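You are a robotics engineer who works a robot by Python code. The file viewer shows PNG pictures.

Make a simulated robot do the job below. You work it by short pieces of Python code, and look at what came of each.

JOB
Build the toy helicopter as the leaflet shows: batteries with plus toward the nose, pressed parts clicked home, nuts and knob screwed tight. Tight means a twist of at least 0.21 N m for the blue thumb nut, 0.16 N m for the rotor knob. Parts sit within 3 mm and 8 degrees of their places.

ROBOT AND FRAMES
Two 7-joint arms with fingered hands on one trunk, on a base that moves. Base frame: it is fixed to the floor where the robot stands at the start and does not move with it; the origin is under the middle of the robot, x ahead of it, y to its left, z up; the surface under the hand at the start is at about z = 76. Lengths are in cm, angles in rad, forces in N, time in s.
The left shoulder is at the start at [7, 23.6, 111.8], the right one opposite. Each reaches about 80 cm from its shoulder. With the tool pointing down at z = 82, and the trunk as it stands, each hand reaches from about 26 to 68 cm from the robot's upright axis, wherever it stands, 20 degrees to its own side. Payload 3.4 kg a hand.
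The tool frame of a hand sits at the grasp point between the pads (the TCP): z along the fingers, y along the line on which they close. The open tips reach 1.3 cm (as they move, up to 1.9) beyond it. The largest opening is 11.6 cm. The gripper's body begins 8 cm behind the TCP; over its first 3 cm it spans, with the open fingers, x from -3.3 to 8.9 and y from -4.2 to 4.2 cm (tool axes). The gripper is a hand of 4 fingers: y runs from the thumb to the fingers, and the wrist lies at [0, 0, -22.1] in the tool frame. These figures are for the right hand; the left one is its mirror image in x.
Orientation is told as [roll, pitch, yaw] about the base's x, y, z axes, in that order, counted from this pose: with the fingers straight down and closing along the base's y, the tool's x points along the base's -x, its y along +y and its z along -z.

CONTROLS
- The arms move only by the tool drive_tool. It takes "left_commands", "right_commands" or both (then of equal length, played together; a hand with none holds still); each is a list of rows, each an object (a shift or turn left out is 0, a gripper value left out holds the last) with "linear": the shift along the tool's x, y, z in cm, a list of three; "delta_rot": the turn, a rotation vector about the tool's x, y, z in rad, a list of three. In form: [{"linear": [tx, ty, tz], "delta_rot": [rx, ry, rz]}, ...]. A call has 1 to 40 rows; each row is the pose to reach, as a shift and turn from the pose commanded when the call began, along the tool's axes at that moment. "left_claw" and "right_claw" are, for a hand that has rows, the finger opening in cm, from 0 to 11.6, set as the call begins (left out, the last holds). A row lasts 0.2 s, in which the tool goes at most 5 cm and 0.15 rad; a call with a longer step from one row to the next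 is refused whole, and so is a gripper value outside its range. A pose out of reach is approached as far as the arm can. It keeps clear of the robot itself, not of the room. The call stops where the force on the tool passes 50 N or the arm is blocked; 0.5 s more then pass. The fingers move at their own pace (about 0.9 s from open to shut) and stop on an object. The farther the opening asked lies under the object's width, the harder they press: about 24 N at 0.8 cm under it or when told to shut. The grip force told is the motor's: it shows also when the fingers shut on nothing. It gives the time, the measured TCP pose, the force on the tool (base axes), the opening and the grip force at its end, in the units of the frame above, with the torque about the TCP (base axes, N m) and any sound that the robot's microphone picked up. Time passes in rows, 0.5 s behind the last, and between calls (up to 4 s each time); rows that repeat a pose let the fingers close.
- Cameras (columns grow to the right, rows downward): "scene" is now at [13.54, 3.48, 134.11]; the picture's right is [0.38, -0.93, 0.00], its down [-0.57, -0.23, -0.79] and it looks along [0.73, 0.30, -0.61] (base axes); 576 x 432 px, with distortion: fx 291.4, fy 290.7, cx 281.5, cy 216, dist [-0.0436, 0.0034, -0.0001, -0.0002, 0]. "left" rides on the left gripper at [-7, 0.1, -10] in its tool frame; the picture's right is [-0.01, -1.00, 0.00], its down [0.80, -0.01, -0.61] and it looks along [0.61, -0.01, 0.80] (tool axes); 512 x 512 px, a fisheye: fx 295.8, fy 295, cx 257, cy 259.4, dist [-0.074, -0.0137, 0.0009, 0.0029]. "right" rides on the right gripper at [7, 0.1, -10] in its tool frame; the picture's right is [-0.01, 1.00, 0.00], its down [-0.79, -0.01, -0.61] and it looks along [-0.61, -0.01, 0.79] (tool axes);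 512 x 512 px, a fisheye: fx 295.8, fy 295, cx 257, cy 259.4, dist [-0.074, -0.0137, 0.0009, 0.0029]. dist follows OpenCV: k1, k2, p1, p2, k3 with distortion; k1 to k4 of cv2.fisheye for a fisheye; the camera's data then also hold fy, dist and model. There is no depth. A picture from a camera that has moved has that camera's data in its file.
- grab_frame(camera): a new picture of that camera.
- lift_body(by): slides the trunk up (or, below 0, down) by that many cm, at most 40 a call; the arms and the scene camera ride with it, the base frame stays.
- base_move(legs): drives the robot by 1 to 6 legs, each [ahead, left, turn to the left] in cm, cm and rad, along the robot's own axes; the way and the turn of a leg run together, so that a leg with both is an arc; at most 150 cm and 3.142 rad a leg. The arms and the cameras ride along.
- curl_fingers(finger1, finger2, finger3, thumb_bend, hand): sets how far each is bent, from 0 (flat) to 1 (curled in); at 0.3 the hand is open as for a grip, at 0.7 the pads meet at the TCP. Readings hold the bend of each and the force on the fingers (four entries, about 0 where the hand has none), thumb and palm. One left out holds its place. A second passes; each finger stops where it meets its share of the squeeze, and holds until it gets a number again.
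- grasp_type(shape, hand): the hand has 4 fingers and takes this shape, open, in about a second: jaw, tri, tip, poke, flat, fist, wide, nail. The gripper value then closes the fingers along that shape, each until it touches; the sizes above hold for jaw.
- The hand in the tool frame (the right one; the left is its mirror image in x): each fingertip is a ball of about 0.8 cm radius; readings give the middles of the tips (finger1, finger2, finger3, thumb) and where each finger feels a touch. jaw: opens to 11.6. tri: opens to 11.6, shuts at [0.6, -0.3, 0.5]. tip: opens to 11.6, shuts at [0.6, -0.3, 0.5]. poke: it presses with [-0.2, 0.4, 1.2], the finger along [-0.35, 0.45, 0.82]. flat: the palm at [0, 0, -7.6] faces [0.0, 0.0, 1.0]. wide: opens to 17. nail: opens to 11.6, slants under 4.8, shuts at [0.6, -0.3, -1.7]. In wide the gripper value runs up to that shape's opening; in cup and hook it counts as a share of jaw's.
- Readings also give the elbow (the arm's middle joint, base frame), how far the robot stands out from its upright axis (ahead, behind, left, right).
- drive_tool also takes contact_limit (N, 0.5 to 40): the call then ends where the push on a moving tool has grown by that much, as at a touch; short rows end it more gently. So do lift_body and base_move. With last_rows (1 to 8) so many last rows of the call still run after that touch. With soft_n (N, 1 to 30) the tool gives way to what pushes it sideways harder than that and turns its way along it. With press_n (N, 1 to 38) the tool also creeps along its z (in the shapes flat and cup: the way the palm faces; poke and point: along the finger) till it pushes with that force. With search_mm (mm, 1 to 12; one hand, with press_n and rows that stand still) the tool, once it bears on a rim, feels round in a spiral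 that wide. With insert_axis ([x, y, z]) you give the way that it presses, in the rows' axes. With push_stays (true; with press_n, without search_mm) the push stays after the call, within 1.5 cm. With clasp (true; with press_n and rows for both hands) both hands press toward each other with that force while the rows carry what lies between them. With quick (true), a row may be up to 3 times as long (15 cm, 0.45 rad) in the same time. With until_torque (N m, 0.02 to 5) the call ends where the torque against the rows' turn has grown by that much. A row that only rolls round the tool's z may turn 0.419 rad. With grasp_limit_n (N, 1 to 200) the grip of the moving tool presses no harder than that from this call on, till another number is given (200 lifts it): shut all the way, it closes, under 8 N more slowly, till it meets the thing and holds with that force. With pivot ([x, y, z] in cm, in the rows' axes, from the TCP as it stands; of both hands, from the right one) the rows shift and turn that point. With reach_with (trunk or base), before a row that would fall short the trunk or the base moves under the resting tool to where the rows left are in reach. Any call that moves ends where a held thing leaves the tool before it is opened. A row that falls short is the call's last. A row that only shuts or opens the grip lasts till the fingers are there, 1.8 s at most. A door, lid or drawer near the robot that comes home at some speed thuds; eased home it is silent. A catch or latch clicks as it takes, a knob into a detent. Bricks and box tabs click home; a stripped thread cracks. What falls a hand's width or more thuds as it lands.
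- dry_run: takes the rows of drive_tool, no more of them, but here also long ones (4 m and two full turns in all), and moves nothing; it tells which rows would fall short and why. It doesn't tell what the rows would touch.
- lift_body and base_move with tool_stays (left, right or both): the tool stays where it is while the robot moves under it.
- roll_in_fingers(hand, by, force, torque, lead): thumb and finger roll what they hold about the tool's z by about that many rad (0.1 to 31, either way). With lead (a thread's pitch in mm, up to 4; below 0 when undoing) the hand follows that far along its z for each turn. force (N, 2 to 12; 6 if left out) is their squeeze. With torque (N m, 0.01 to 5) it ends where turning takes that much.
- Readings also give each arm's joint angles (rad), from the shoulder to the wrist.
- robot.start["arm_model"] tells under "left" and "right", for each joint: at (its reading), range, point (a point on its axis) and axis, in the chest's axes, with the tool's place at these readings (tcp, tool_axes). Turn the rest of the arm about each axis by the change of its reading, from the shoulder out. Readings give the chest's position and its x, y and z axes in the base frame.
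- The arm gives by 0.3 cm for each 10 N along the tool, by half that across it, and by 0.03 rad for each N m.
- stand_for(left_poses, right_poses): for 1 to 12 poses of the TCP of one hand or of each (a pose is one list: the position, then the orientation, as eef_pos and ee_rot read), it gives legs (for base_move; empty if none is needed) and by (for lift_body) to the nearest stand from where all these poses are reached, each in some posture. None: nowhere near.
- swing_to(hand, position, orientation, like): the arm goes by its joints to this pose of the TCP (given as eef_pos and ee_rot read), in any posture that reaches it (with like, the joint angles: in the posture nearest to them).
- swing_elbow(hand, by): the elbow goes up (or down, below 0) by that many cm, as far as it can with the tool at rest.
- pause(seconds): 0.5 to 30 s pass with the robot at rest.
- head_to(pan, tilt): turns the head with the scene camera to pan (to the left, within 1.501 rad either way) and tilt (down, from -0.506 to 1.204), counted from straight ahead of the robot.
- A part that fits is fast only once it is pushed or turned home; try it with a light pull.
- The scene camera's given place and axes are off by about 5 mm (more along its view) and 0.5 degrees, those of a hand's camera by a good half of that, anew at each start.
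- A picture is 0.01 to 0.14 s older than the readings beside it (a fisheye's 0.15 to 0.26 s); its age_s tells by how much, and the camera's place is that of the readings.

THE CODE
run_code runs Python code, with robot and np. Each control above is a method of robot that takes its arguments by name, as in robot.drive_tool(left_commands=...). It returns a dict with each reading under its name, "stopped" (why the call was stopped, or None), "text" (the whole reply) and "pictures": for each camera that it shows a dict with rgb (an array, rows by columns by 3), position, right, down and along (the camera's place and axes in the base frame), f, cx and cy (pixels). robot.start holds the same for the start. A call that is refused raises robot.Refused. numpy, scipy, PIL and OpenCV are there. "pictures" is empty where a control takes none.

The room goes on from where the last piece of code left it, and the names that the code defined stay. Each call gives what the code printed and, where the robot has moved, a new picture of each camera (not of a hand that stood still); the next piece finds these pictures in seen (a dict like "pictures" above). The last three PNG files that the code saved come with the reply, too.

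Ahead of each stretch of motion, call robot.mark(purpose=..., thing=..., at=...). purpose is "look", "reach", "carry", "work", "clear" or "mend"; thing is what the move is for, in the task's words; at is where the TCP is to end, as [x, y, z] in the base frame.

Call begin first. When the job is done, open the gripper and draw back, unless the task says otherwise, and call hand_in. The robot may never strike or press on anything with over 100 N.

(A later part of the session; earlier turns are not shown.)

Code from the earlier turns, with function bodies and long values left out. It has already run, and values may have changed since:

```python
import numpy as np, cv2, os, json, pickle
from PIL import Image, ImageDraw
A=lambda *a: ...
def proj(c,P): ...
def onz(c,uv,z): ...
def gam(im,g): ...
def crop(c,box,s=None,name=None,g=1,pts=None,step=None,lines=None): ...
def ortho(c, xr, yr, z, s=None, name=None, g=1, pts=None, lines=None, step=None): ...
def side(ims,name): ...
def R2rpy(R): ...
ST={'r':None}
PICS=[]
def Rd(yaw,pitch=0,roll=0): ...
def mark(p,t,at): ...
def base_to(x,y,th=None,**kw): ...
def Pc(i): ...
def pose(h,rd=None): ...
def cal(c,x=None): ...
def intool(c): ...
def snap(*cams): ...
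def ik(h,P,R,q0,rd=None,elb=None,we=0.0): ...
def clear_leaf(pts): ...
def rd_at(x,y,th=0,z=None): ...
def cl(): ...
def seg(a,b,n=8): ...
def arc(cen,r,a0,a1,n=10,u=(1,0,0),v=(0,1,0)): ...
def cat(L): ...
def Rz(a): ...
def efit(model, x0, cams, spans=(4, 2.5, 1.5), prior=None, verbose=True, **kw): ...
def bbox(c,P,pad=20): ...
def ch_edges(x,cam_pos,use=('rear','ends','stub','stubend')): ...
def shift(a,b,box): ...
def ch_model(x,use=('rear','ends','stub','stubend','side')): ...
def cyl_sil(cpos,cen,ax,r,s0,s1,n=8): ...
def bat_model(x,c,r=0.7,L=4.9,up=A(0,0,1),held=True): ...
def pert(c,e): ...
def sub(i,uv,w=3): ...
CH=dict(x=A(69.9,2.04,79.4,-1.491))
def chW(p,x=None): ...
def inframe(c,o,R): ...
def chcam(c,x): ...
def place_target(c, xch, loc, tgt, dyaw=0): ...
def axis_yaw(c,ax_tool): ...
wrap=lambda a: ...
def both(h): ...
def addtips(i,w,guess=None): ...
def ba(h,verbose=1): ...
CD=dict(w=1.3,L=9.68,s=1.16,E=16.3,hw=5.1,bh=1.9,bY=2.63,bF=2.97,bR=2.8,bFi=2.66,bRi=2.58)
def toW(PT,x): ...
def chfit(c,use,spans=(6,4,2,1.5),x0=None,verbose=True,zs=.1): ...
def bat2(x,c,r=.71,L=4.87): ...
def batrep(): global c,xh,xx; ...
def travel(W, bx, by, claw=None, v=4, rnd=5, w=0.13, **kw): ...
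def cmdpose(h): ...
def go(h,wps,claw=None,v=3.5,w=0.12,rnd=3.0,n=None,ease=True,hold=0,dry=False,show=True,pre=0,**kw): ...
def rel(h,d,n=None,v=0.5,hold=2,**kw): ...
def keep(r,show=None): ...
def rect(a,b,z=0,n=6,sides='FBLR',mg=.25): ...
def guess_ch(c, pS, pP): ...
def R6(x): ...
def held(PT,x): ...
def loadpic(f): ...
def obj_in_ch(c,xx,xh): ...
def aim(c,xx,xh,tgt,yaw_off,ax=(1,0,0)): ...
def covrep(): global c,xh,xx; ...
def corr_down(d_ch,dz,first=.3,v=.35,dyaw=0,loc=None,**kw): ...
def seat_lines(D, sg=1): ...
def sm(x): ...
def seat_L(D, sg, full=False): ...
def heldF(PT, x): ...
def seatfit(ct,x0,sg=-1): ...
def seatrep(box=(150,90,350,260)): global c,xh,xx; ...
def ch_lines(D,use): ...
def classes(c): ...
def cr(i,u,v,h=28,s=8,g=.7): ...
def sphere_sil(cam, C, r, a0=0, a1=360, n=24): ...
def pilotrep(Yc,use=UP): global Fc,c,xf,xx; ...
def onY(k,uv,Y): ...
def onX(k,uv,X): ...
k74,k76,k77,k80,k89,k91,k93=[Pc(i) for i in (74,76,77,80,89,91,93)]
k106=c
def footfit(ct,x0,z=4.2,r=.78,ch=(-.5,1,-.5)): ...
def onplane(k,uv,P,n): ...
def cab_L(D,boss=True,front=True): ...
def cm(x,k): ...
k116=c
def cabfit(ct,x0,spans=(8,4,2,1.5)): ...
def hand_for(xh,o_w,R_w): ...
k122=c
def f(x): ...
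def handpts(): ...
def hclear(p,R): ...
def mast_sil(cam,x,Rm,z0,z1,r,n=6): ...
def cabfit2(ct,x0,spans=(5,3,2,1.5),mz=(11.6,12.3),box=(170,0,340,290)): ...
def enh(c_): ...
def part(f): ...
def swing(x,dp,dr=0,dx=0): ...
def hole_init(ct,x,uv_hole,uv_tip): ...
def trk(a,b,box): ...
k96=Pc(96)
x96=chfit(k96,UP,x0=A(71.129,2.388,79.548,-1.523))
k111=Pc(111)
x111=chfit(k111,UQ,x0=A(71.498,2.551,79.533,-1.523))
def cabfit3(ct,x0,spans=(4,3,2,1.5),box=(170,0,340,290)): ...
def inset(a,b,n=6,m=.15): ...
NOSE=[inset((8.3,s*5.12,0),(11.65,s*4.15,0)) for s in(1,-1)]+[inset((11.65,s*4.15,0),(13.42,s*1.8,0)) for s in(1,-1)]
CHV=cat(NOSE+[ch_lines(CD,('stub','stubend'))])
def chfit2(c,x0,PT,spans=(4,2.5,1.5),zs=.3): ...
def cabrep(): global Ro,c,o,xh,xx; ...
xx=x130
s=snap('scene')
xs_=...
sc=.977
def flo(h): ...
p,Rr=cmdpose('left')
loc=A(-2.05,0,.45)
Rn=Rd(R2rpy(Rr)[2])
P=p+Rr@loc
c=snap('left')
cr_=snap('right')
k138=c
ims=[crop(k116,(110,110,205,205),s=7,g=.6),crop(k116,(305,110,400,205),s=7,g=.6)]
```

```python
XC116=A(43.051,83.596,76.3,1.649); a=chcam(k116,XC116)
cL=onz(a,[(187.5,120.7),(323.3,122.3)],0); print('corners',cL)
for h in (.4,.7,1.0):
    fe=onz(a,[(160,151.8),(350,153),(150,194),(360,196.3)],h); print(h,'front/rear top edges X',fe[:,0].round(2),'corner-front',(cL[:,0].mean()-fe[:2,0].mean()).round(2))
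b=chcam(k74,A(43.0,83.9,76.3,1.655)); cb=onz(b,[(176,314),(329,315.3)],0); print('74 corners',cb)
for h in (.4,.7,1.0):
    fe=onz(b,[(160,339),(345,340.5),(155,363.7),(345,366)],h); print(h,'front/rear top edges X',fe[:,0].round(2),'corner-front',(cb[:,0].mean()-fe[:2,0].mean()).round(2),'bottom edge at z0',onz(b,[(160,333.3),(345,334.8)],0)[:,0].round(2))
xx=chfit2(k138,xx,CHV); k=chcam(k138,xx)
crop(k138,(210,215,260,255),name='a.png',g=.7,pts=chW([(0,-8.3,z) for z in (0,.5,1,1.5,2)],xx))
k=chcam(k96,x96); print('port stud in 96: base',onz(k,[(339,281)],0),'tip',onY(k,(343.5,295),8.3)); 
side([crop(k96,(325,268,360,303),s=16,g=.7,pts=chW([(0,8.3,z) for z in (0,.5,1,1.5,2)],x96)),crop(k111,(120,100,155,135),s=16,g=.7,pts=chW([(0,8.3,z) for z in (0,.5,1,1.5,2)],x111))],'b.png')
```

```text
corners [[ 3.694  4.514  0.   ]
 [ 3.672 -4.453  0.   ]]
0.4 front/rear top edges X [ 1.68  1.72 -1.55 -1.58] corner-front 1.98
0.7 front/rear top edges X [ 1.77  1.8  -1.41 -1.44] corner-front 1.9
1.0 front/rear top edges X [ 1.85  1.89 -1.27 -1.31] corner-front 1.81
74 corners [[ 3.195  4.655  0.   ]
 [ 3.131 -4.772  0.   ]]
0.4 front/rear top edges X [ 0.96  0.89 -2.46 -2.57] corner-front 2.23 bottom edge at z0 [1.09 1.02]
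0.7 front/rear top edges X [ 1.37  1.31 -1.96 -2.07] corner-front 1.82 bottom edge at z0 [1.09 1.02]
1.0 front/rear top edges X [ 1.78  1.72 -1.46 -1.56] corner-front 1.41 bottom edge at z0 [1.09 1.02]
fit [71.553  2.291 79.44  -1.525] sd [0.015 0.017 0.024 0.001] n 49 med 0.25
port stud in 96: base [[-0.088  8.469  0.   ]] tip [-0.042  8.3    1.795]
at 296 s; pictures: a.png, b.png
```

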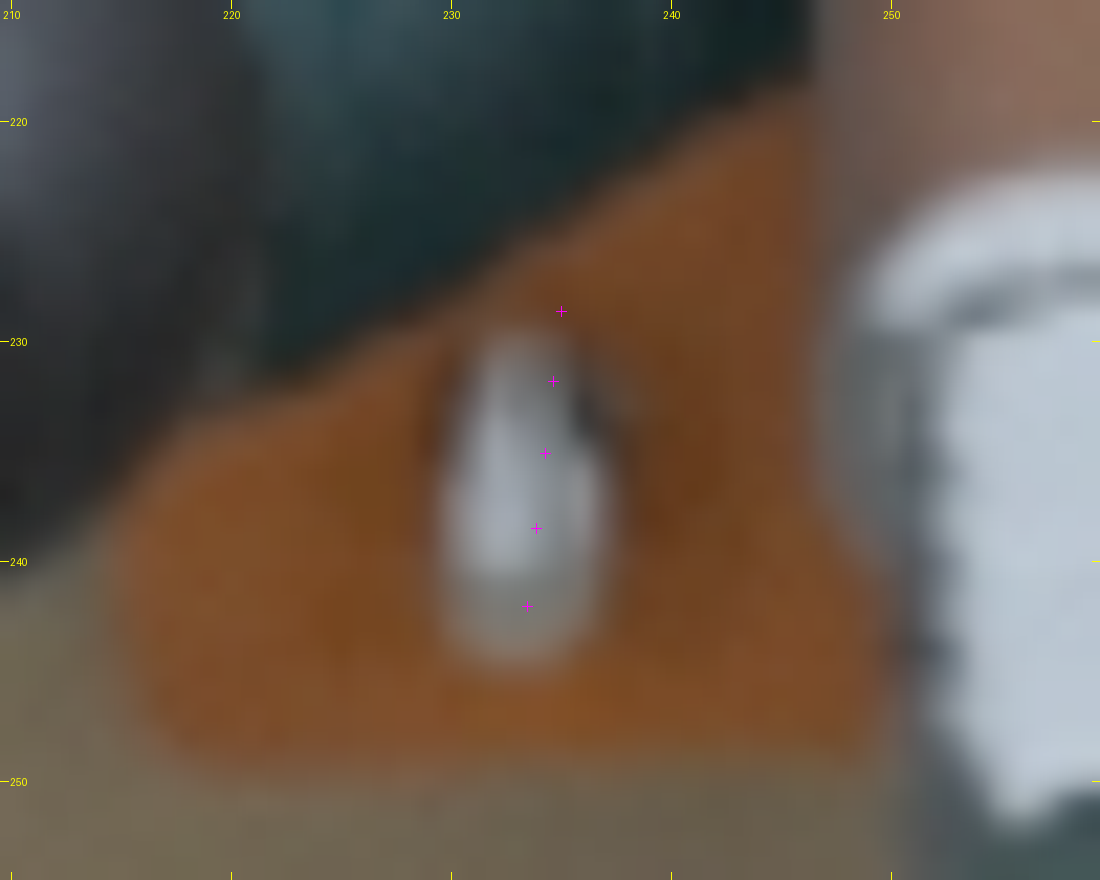

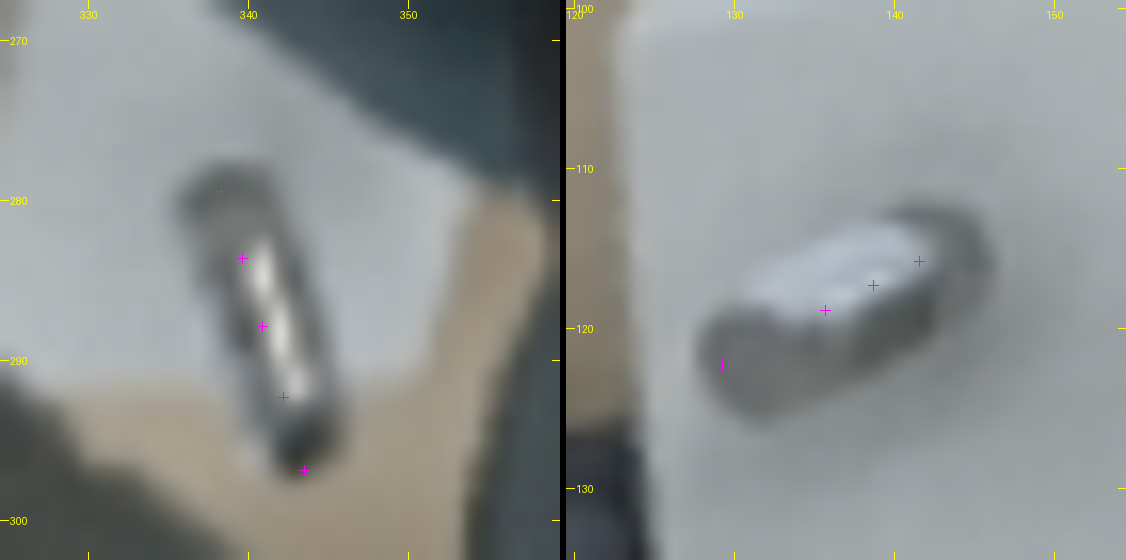

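```python
def sideview(ct,x,name=None,s=50):
    Y=np.arange(-8,8,1/s); Z=np.arange(-8.5,2,1/s)
    P=np.stack(np.broadcast_arrays(x,Y[None,:],Z[:,None]),-1); uv=proj(ct,P).astype(np.float32)
    im=Image.fromarray(cv2.remap(gam(ct['rgb'],.6),uv[...,0],uv[...,1],cv2.INTER_CUBIC)); d=ImageDraw.Draw(im)
    for y in range(-7,8):
        d.text(((y+8)*s-4,2),str(y),fill=(255,255,0))
        for z in range(-8,2): d.ellipse([(y+8)*s-1,(z+8.5)*s-1,(y+8)*s+1,(z+8.5)*s+1],fill=(255,255,0))
    for z in range(-8,2): d.text((2,(z+8.5)*s-5),str(z),fill=(255,255,0))
    if name: im.save(name)
    return im
sideview(intool(Pc(93)),1.9,'a.png',s=65)
sideview(intool(Pc(108)),1.9,'b.png',s=65)
sideview(intool(Pc(116)),1.9,'c.png',s=65)
```

```text
at 296 s; pictures: a.png, b.png, c.png
```

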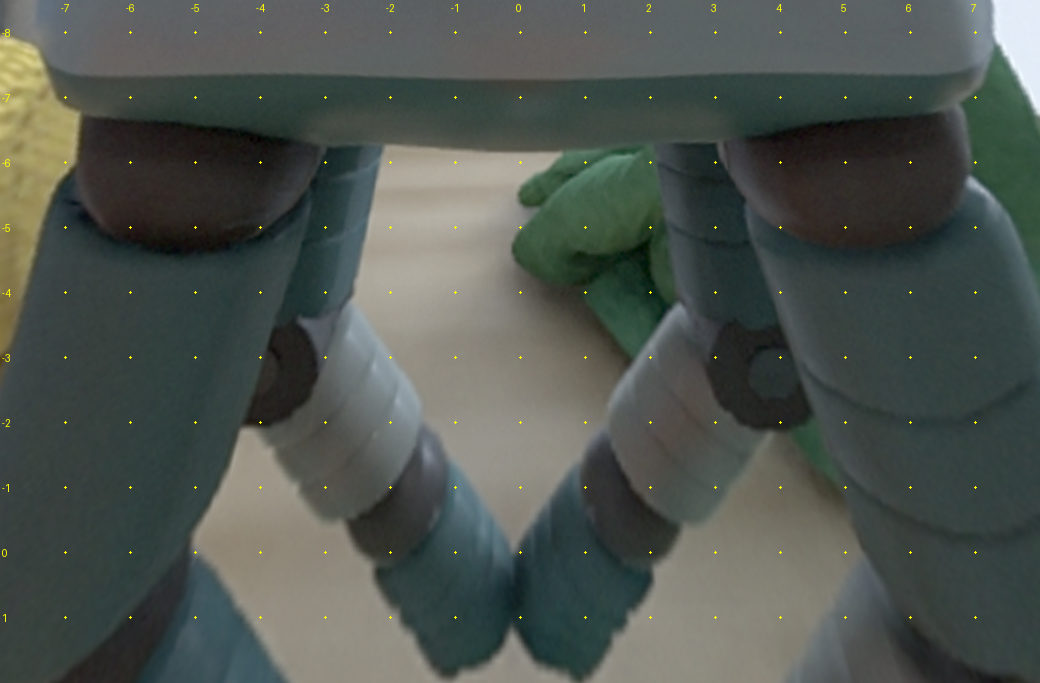

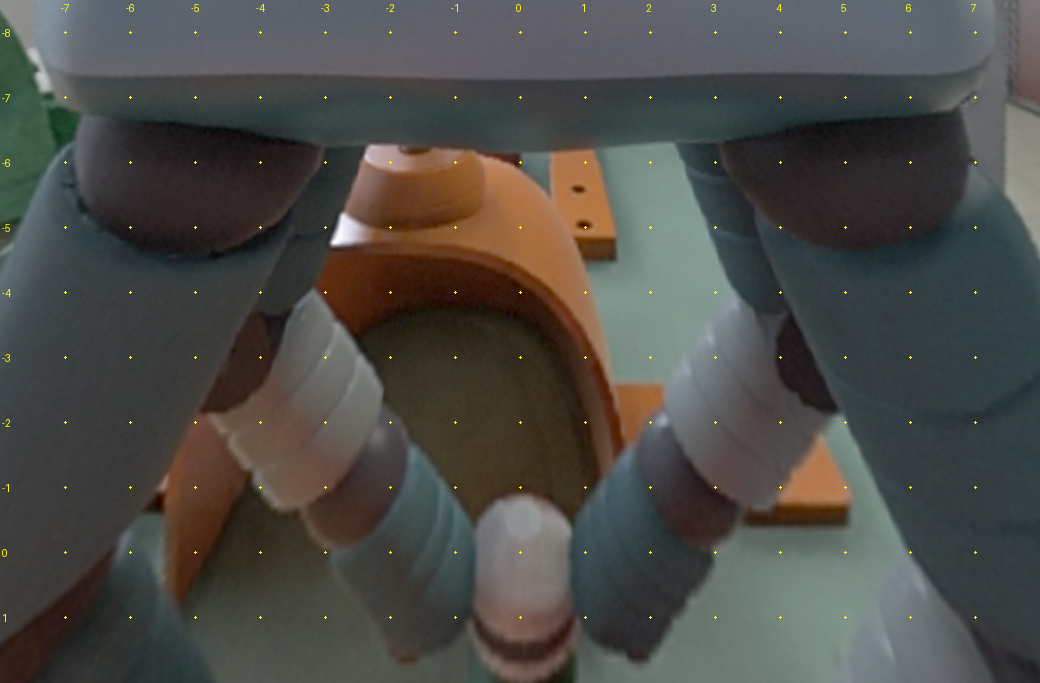

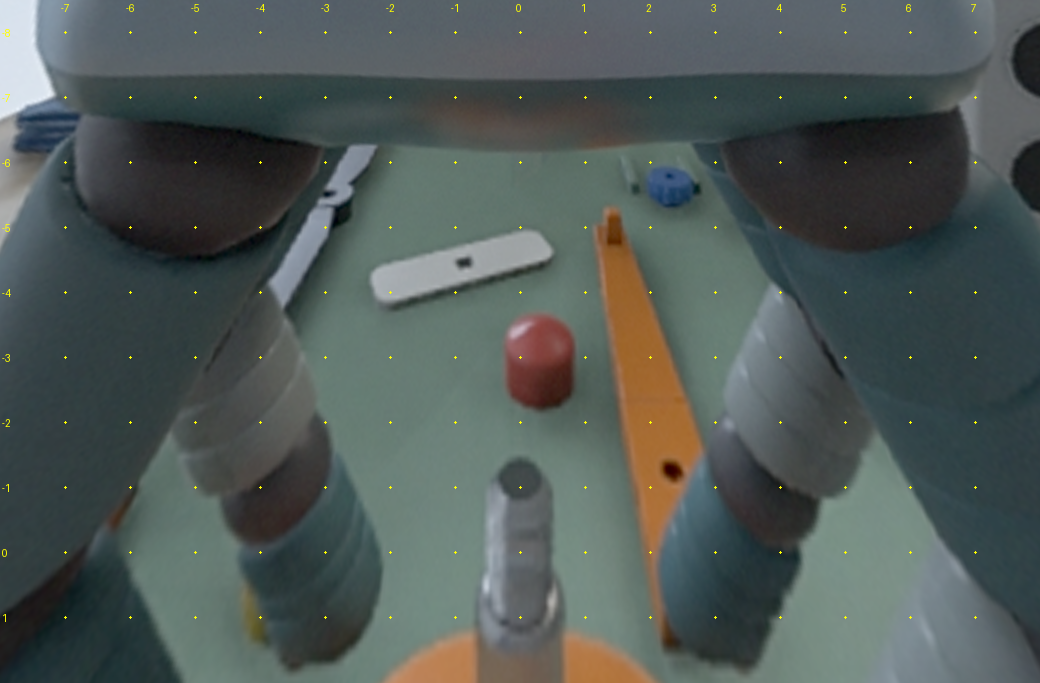

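```python
from scipy.spatial import cKDTree
def cabin_cloud():
    zs=A([0,3.15,5.24,6.31,7.12,7.41]); ws=A([4.68,4.47,4.05,3.31,2.08,0]); t=np.linspace(0,5,60)
    Z=np.interp(t,range(6),zs); Wd=np.interp(t,range(6),ws); P=[]
    for X in np.arange(-6.1,3.7,.15):
        sw=np.interp(X,[-6.1,-5.9,-5,-3.5,-2,0,3.7],[0,1.3,2.9,3.95,4.4,4.62,4.68])/4.68; sh=np.interp(X,[-6.1,-5.5,-4.5,-2.5,-1,3.7],[3,4.6,5.7,6.8,7.3,7.41])/7.41
        for s in(1,-1): P.append(np.stack([np.full(60,X),s*Wd*sw,Z*sh],1))
    for z in np.arange(7,14,.2): P.append(arc((1.75,0,z),1.65 if z<8.6 else .42,0,345,24)[0])
    for s in(1,-1):
        for z in np.arange(0,5.5,.25): P.append(arc((6.7,s*1.85,z),.9,0,345,16)[0])
        for z in np.arange(0,3.4,.25): P.append(seg((5.3,s*.6,z),(5.3,s*3.1,z),10)[0])
    return np.vstack(P)
CC=cabin_cloud(); KT=cKDTree(CC)
def finger_sph(ty):
    dj=np.interp(ty,[.65,1.39,2.95,6.6],[1.7,2.5,3.8,6.6]); mj=np.interp(ty,[.65,1.39,2.95,6.6],[3.5,4.1,4.9,6.0])
    K=A([(ty+.1,.5,.8),(dj,-1.05,.88),(mj,-3.75,1.05),(2.7,-8,1.15)]); return np.vstack([np.linspace(K[i],K[i+1],8) for i in range(3)])
def hand_sph(tn,tf_):
    S=[]
    for x,ty in((-1.9,tn),(1.9,tf_)):
        f=finger_sph(ty)
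        for s in(1,-1): S.append(np.c_[np.full(len(f),x),s*f[:,0],f[:,1],f[:,2]])
    S.append(A([(x,y,z,1.3) for x in(-2,0,2) for y in(-2.9,-1,1,2.9) for z in(-8.9,-10.5,-12)]))
    S.append(A([(x,y,z,1.2) for x in(-4.5,-6,-7.8) for y in(-.8,.8) for z in(-10,-11.5,-13)]))
    S.append(A([(0,0,z,3.8) for z in(-14,-16,-18)]))
    return np.vstack(S)
def gap(P,R,S): return (KT.query(P+S[:,:3]@R.T)[0]-S[:,3]).min()
def rng(loc,tn,tf_,zt,tilt=0,Y=8.3):
    out=[]
    for a in range(-90,91,5):
        R=Rz(np.radians(90*np.sign(Y)+a))@Rd(0,tilt); P=A(0,Y,zt)-R@A(loc); out.append((a,round(gap(P,R,hand_sph(tn,tf_)),1)))
    ok=[a for a,g in out if g>=.3]; return (min(ok),max(ok)) if ok else None, max(g for a,g in out)
for zt in(1.4,2.4):
    print('tip z',zt,'centred closed',rng((0,0,.5),1.0,1.0,zt),'open',rng((0,0,.5),1.6,1.6,zt),'| far pair closed',rng((1.9,0,.5),.65,2.0,zt),'open',rng((1.9,0,.5),2.5,2.5,zt))
```

```text
tip z 1.4 centred closed ((-15, 25), np.float64(1.1)) open ((-15, 20), np.float64(1.1)) | far pair closed ((-40, 50), np.float64(3.0)) open ((-40, 50), np.float64(3.0))
tip z 2.4 centred closed ((-85, 30), np.float64(1.1)) open ((-20, 25), np.float64(1.1)) | far pair closed ((-50, 60), np.float64(3.1)) open ((-45, 55), np.float64(3.1))
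at 296 s; pictures: none, as the robot has not moved
```

```python
ims=[ortho(cal(PICS[i]),(-40,130),(-130,60),0,s=3.5,g=.6,step=20) for i in (139,1)]
side(ims,'a.png')
ims=[ortho(cal(PICS[i]),(0,120),(-80,40),76,s=5.5,g=.6,step=10) for i in (139,4)]
side(ims,'b.png')
crop(PICS[1],(0,0,512,512),s=2,g=.6,name='c.png')
print(ST['r']['stands out'],robot.start['stands out'])
```

```text
[55.8, 26.3, 33.9, 48.8] [55.9, 26.3, 71.0, 48.6]
at 296 s; pictures: a.png, b.png, c.png
```

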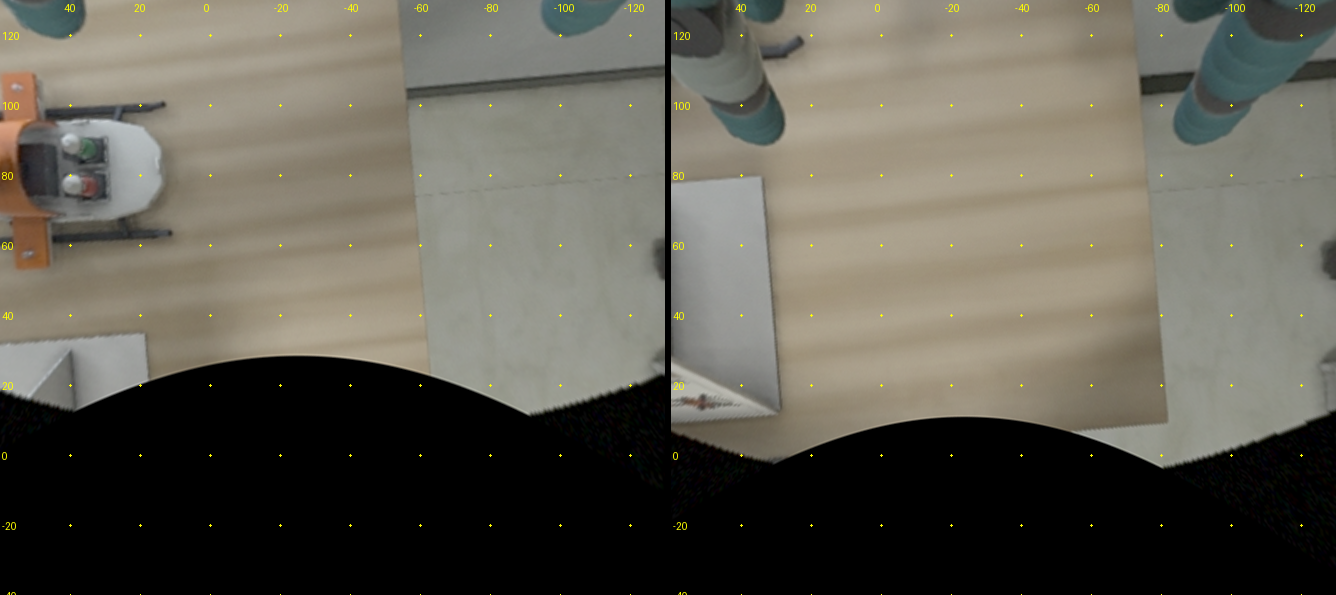

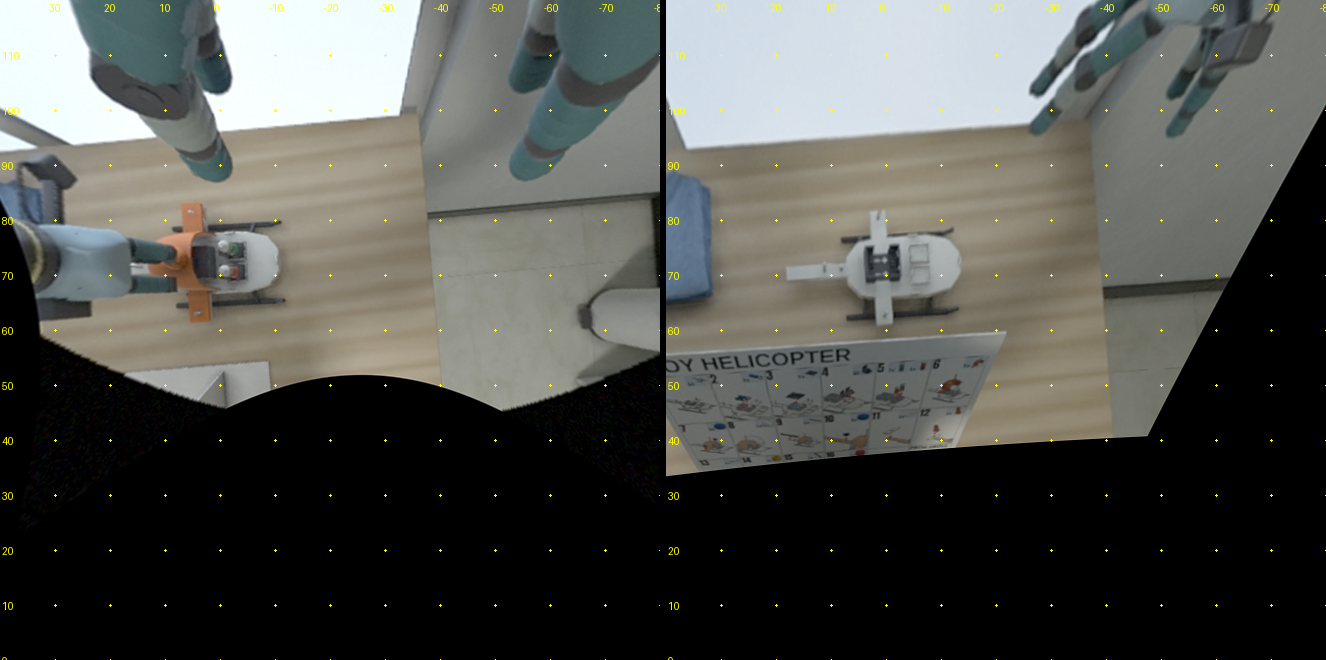

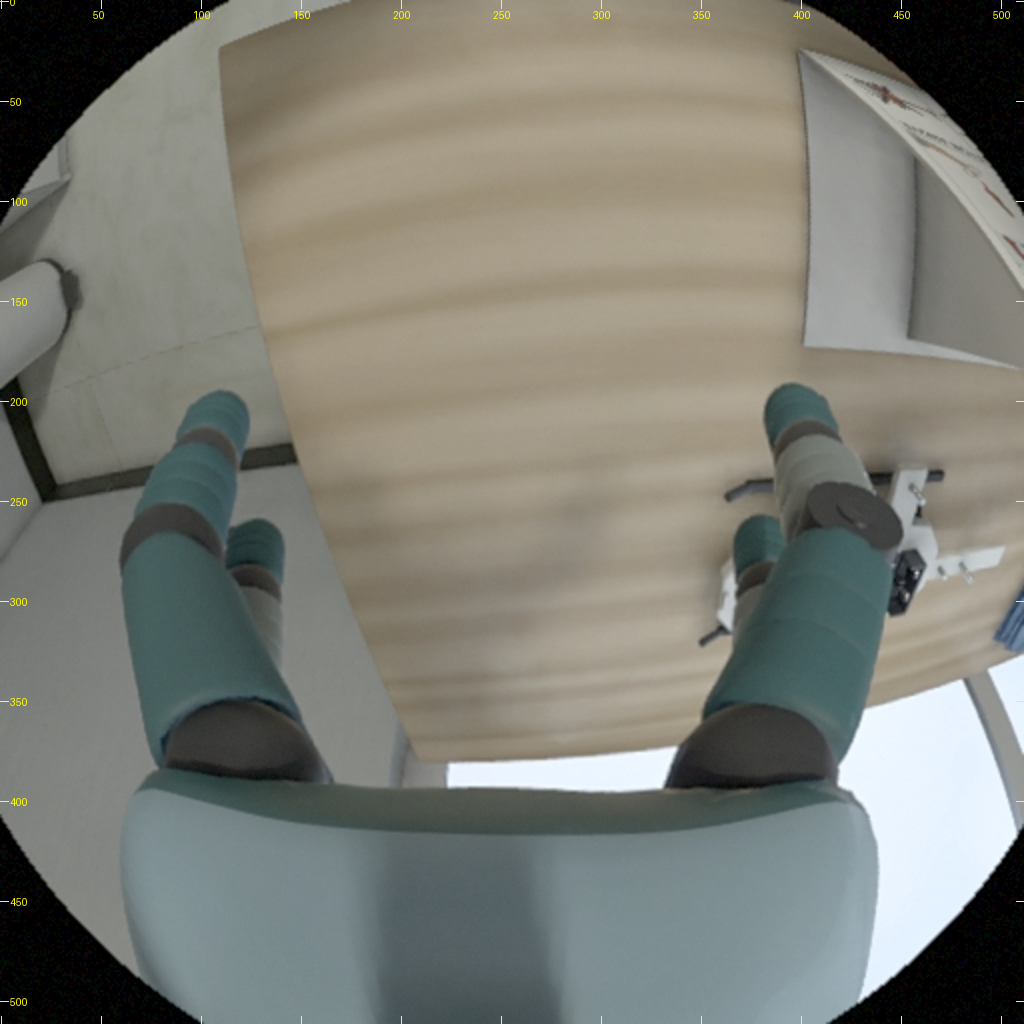

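```python
side([crop(Pc(79),(360,170,512,400),s=3,g=.6),crop(Pc(80),(360,170,512,400),s=3,g=.6),crop(Pc(81),(360,170,512,400),s=3,g=.6)],'a.png')
crop(Pc(6),(0,0,512,512),s=2,g=.6,name='b.png')
print(robot.stand_for(left_poses=[[81.5,2.7,81.8,0,0,0.05],[81,1.4,81.8,0,0,-0.7],[80.8,4.1,81.8,0,0,0.9]]))
```

```text
{'stopped': None, 'text': 'legs: [[0.0, 0.0, -0.524]]\nby: -10.0', 'legs': [[0.0, 0.0, -0.524]], 'by': -10.0, 'pictures': {}}
at 296 s; pictures: scene, a.png, b.png
```

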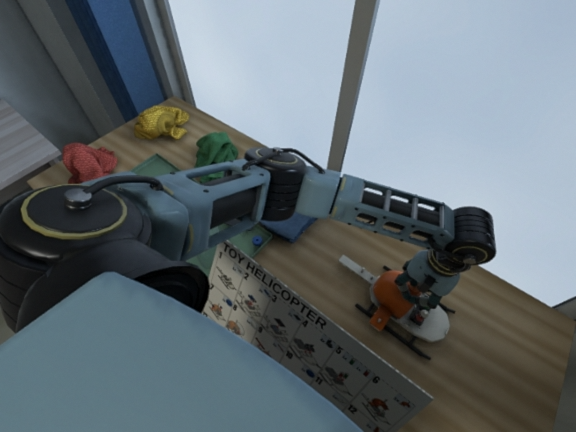

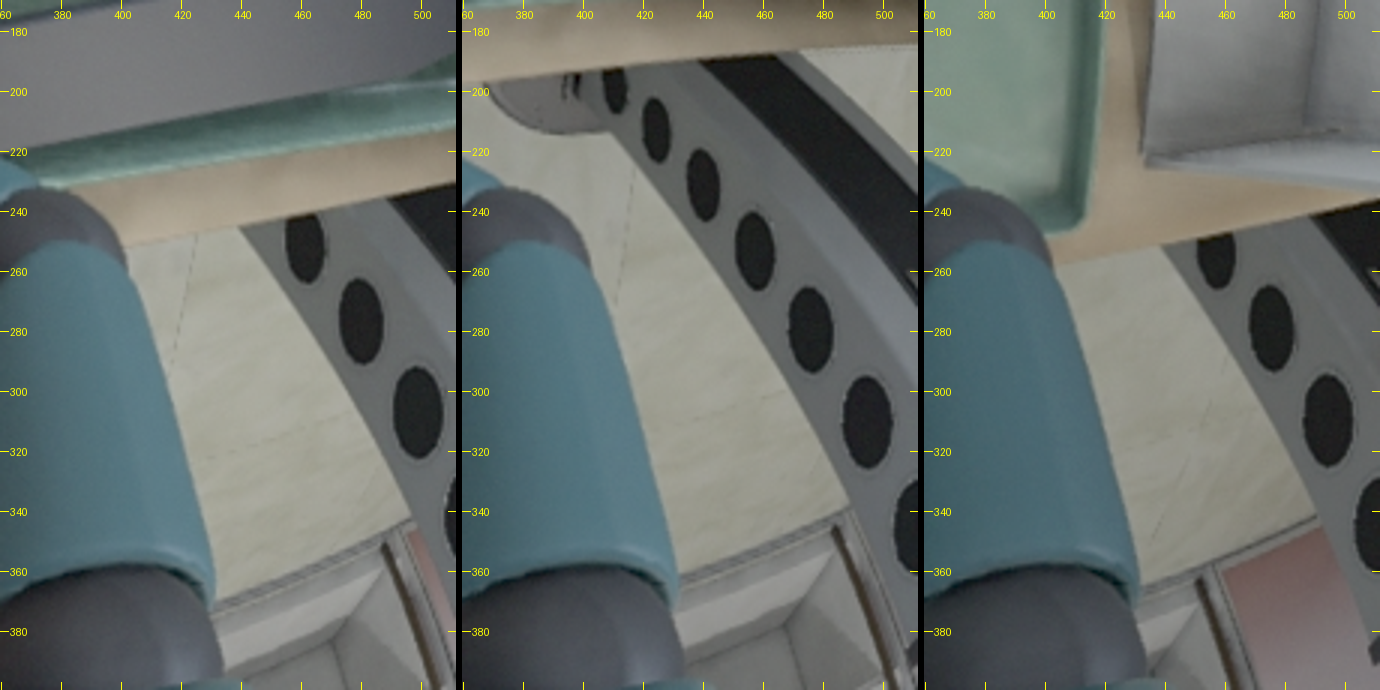

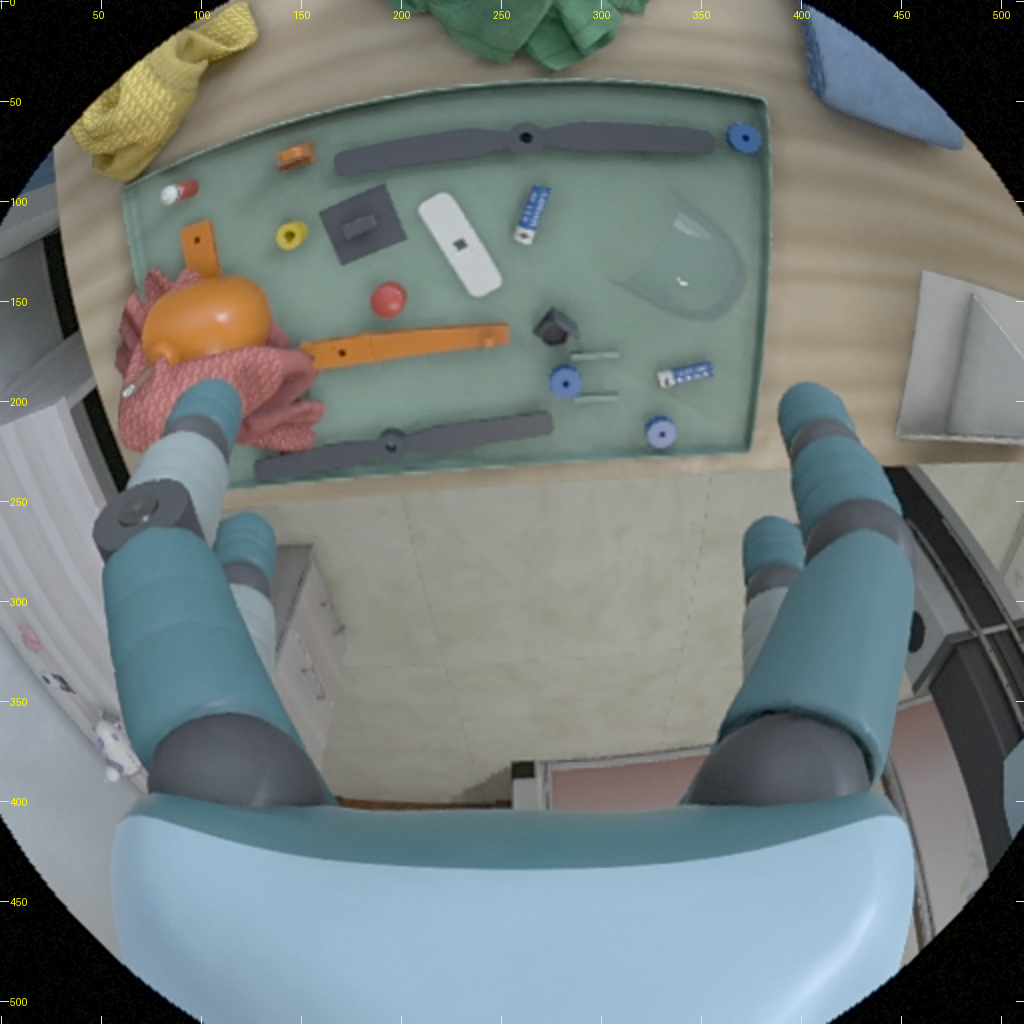

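```python
k80=Pc(80); b=k80['rd']['robot x, y, heading']
for dy in (4,7,10):
    print(dy,[ (onplane(k80,uv,(0,b[1]+dy,0),(0,1,0))-A(b[0],b[1],0)).round(1).tolist() for uv in [(475,222),(510,262),(474,279),(450,280)]])
print('base rim',[(onz(k80,[(367,197),(385,213),(405,213)],z)-A(b[0],b[1],0)).round(0).tolist() for z in (15,25)])
q0=ST['r']['left_joint angles']
def standtest(bx,by,th,z,Y):
    rd=rd_at(bx,by,th,z); out=[]; q=q0
    for a in(-40,0,50):
        R=Rd(CH['x'][3]+np.radians(90*np.sign(Y)+a+(360 if Y<0 else 0))); P=chW((0,Y,1.4))-R@A(1.9,0,.5)
        qq=A(q); qq[6]=np.clip(wrap(R2rpy(R)[2]-.7),-2.9,2.9)
        q,e,pts=ik('left',P,R,qq,rd); out.append((round(e,2),round(q[3],2),round(q[6],2),round(clear_leaf(pts),1),hclear(P,R)))
    return out
for st in [(23,-.7,0,129.6),(26,-3,0,129.6),(26,-3,-.15,129.6),(27,-4,0,126),(25,-3,-.2,128)]:
    print(st,'port',standtest(*st,8.3)); print('      stb',standtest(*st,-8.3))
```

```text
4 [[-6.0, 4.0, 55.4], [-5.6, 4.0, 70.0], [-17.3, 4.0, 61.4], [-25.1, 4.0, 52.9]]
7 [[-4.0, 7.0, 58.3], [-3.7, 7.0, 71.8], [-14.6, 7.0, 63.8], [-21.9, 7.0, 55.9]]
10 [[-2.1, 10.0, 61.1], [-1.8, 10.0, 73.7], [-12.0, 10.0, 66.3], [-18.7, 10.0, 58.9]]
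base rim [[[-20.0, 17.0, 15.0], [-27.0, 9.0, 15.0], [-27.0, 1.0, 15.0]], [[-15.0, 21.0, 25.0], [-21.0, 14.0, 25.0], [-21.0, 7.0, 25.0]]]
(23, -0.7, 0, 129.6) port [(np.float64(2.22), np.float64(0.2), np.float64(-1.72), np.float64(15.4), np.float64(28.0)), (np.float64(2.14), np.float64(0.2), np.float64(-1.06), np.float64(15.5), np.float64(28.5)), (np.float64(1.36), np.float64(0.2), np.float64(-0.21), np.float64(15.5), np.float64(27.9))]
      stb [(np.float64(0.0), np.float64(1.54), np.float64(2.16), np.float64(8.7), np.float64(8.6)), (np.float64(0.0), np.float64(1.53), np.float64(2.84), np.float64(7.6), np.float64(8.1)), (np.float64(0.0), np.float64(1.46), np.float64(-2.61), np.float64(6.8), np.float64(8.8))]
(26, -3, 0, 129.6) port [(np.float64(0.0), np.float64(0.36), np.float64(-1.67), np.float64(16.1), np.float64(28.0)), (np.float64(0.0), np.float64(0.39), np.float64(-0.98), np.float64(16.2), np.float64(28.5)), (np.float64(0.0), np.float64(0.63), np.float64(-0.01), np.float64(15.7), np.float64(27.9))]
      stb [(np.float64(0.0), np.float64(1.71), np.float64(2.21), np.float64(9.5), np.float64(8.6)), (np.float64(0.0), np.float64(1.69), np.float64(2.89), np.float64(7.9), np.float64(8.1)), (np.float64(0.0), np.float64(1.63), np.float64(-2.57), np.float64(6.7), np.float64(8.8))]
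(26, -3, -0.15, 129.6) port [(np.float64(0.0), np.float64(0.89), np.float64(-1.41), np.float64(16.6), np.float64(28.0)), (np.float64(0.0), np.float64(0.9), np.float64(-0.74), np.float64(16.8), np.float64(28.5)), (np.float64(0.0), np.float64(1.0), np.float64(0.16), np.float64(16.7), np.float64(27.9))]
      stb [(np.float64(0.0), np.float64(1.84), np.float64(2.32), np.float64(11.6), np.float64(8.6)), (np.float64(0.0), np.float64(1.83), np.float64(2.98), np.float64(10.0), np.float64(8.1)), (np.float64(0.0), np.float64(1.77), np.float64(-2.49), np.float64(8.3), np.float64(8.8))]
(27, -4, 0, 126) port [(np.float64(0.0), np.float64(0.84), np.float64(-1.47), np.float64(13.7), np.float64(28.0)), (np.float64(0.0), np.float64(0.84), np.float64(-0.79), np.float64(13.9), np.float64(28.5)), (np.float64(0.0), np.float64(0.95), np.float64(0.11), np.float64(13.7), np.float64(27.9))]
      stb [(np.float64(0.0), np.float64(1.86), np.float64(2.25), np.float64(8.5), np.float64(8.6)), (np.float64(0.0), np.float64(1.85), np.float64(2.93), np.float64(6.6), np.float64(8.1)), (np.float64(0.0), np.float64(1.79), np.float64(-2.53), np.float64(5.2), np.float64(8.8))]
(25, -3, -0.2, 128) port [(np.float64(0.0), np.float64(0.99), np.float64(-1.38), np.float64(15.9), np.float64(28.0)), (np.float64(0.0), np.float64(0.99), np.float64(-0.7), np.float64(16.0), np.float64(28.5)), (np.float64(0.0), np.float64(1.08), np.float64(0.19), np.float64(15.9), np.float64(27.9))]
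      stb [(np.float64(0.0), np.float64(1.9), np.float64(2.34), np.float64(11.8), np.float64(8.6)), (np.float64(0.0), np.float64(1.89), np.float64(3.0), np.float64(9.9), np.float64(8.1)), (np.float64(0.0), np.float64(1.84), np.float64(-2.46), np.float64(8.1), np.float64(8.8))]
at 296 s; pictures: none, as the robot has not moved
```

```python
ims=[ortho(Pc(122),(52,68),(32,50),77.6,s=38,g=.7,step=1),ortho(Pc(120),(26,44),(36,58),77.6,s=32,g=.7,step=2)]
side(ims,'a.png')
ims=[crop(Pc(9),(105,85,205,165),s=7,g=.7),crop(Pc(10),(80,85,180,175),s=7,g=.7)]; side(ims,'b.png')
s=snap('scene'); crop(s,(140,180,290,280),name='c.png',g=.7)
```

```text
pic scene 140
at 296 s; pictures: a.png, b.png, c.png
```

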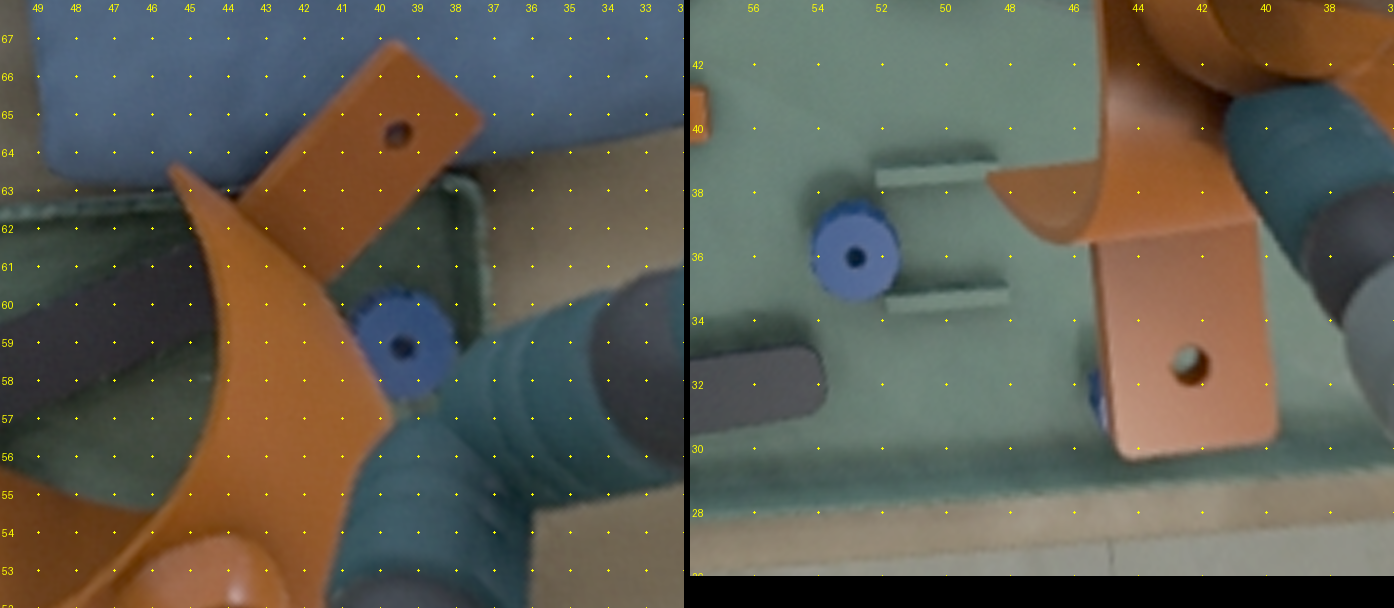

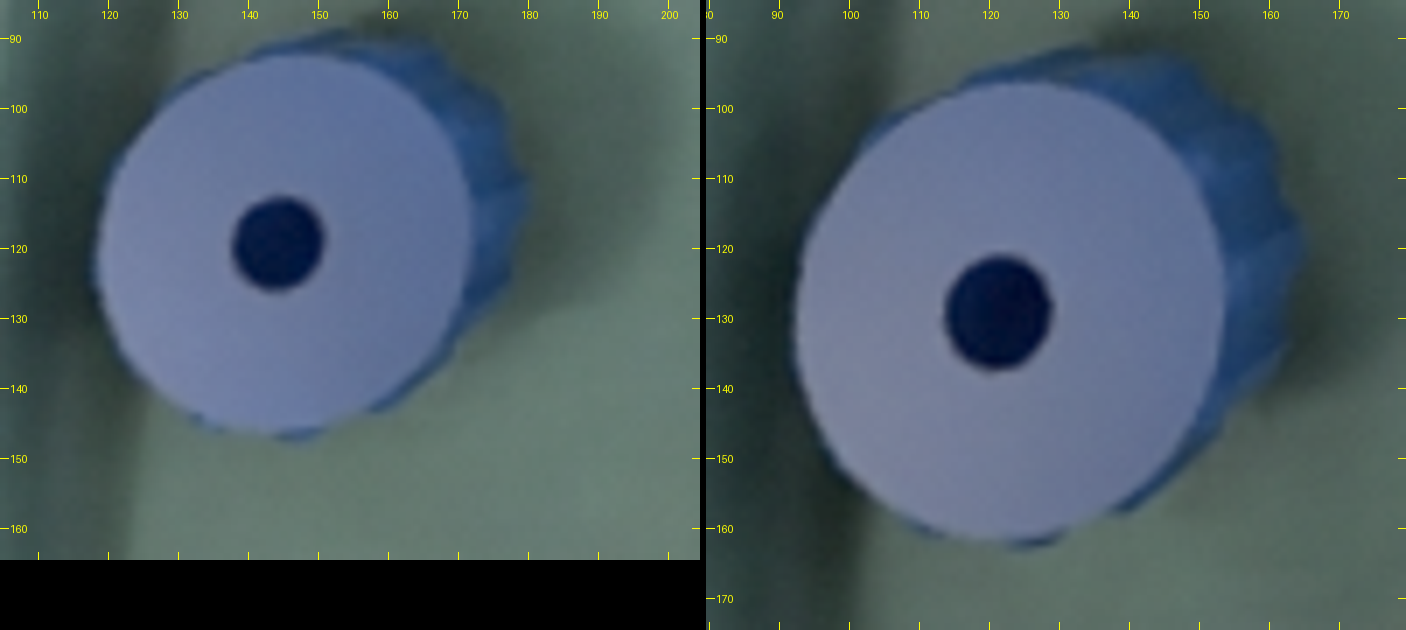

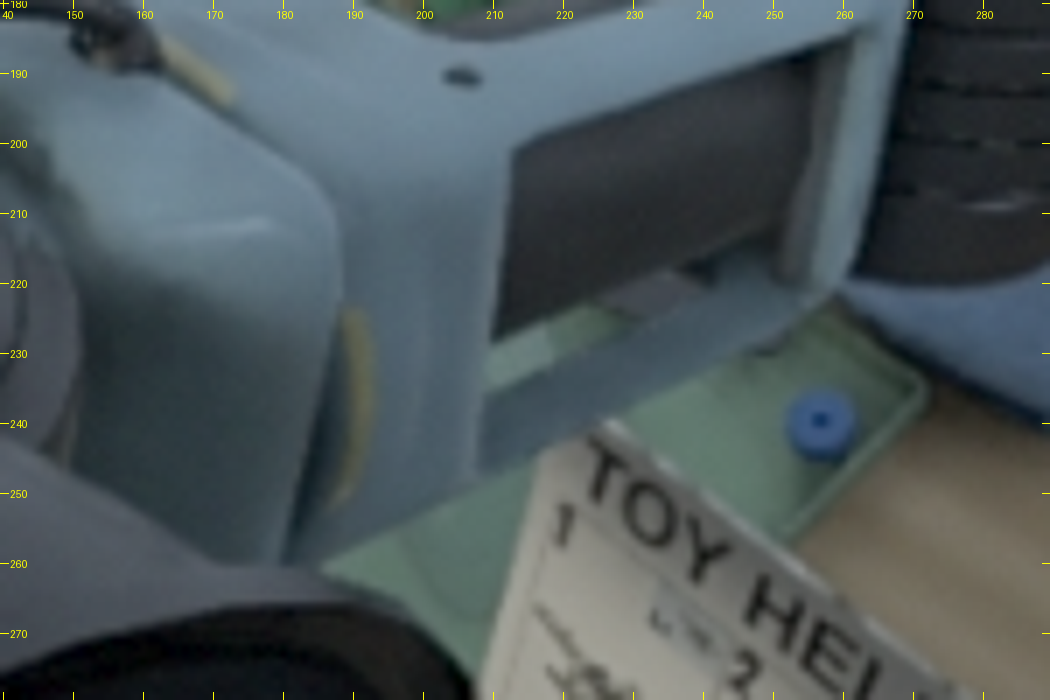

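```python
p,Rr=pose('left')
mark('clear','cabin',p+A(0,0,7))
r=go('left',[(p+A(0,0,.1),Rr),(p+A(0,0,5),Rr),(p+A(-2,7,8),Rr)],claw=3.6,v=2.2,rnd=1.5,pre=2)
c=snap('left'); k141=c
crop(c,(0,0,512,400),s=2,name='a.png',g=.7)
r=base_to(26,-3,-0.15); print(cl())
c=snap('left'); crop(c,(0,0,512,400),s=2,name='b.png',g=.7)
```

```text
t 300.7 | base [22.65, -0.76, -0.001] chest z 129.38 
  left [66.9, 7.83, 98.19] [0.002, -0.009, 0.042] F [1.6, -0.2, 0.3] T [-0.01, 0.01, 0.01] w 3.56 gf 0.1 ff [0.0, 0.1, 0.1, 0.0, 0.0, 0.1] tip
    tips [[-1.89, 2.58, 0.5], [1.93, 2.6, 0.44], [1.92, -2.5, 0.57], [-1.79, -2.82, 0.54]] q [1.108, 0.546, -1.319, 1.789, -1.965, 1.649, -0.354] elb [52.23, 34.98, 119.18]
pic left 141 pose [67.042  7.896 98.162] [ 0.002 -0.009  0.043]
t 302.7 | base [25.82, -3.38, -0.15] chest z 129.44 
  left [70.99, -1.52, 98.17] [0.001, -0.007, -0.109] F [0.2, 0.1, 0.9] T [-0.02, -0.01, -0.03] w 3.56 gf 0.0 ff [0.0, 0.0, 0.0, 0.1, 0.1, 0.0] tip
  right [72.44, -36.03, 113.75] [0.001, 0.001, -0.15] F [-0.1, -0.2, -0.4] T [0.01, 0.0, 0.0] w 11.61 gf 0.1 ff [0.1, 0.0, 0.0, 0.0, 0.0, 0.1] jaw
20.3
pic left 142 pose [71.056 -1.381 98.238] [ 0.003 -0.008 -0.107]
at 303 s; pictures: scene, right, left, a.png, b.png
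```

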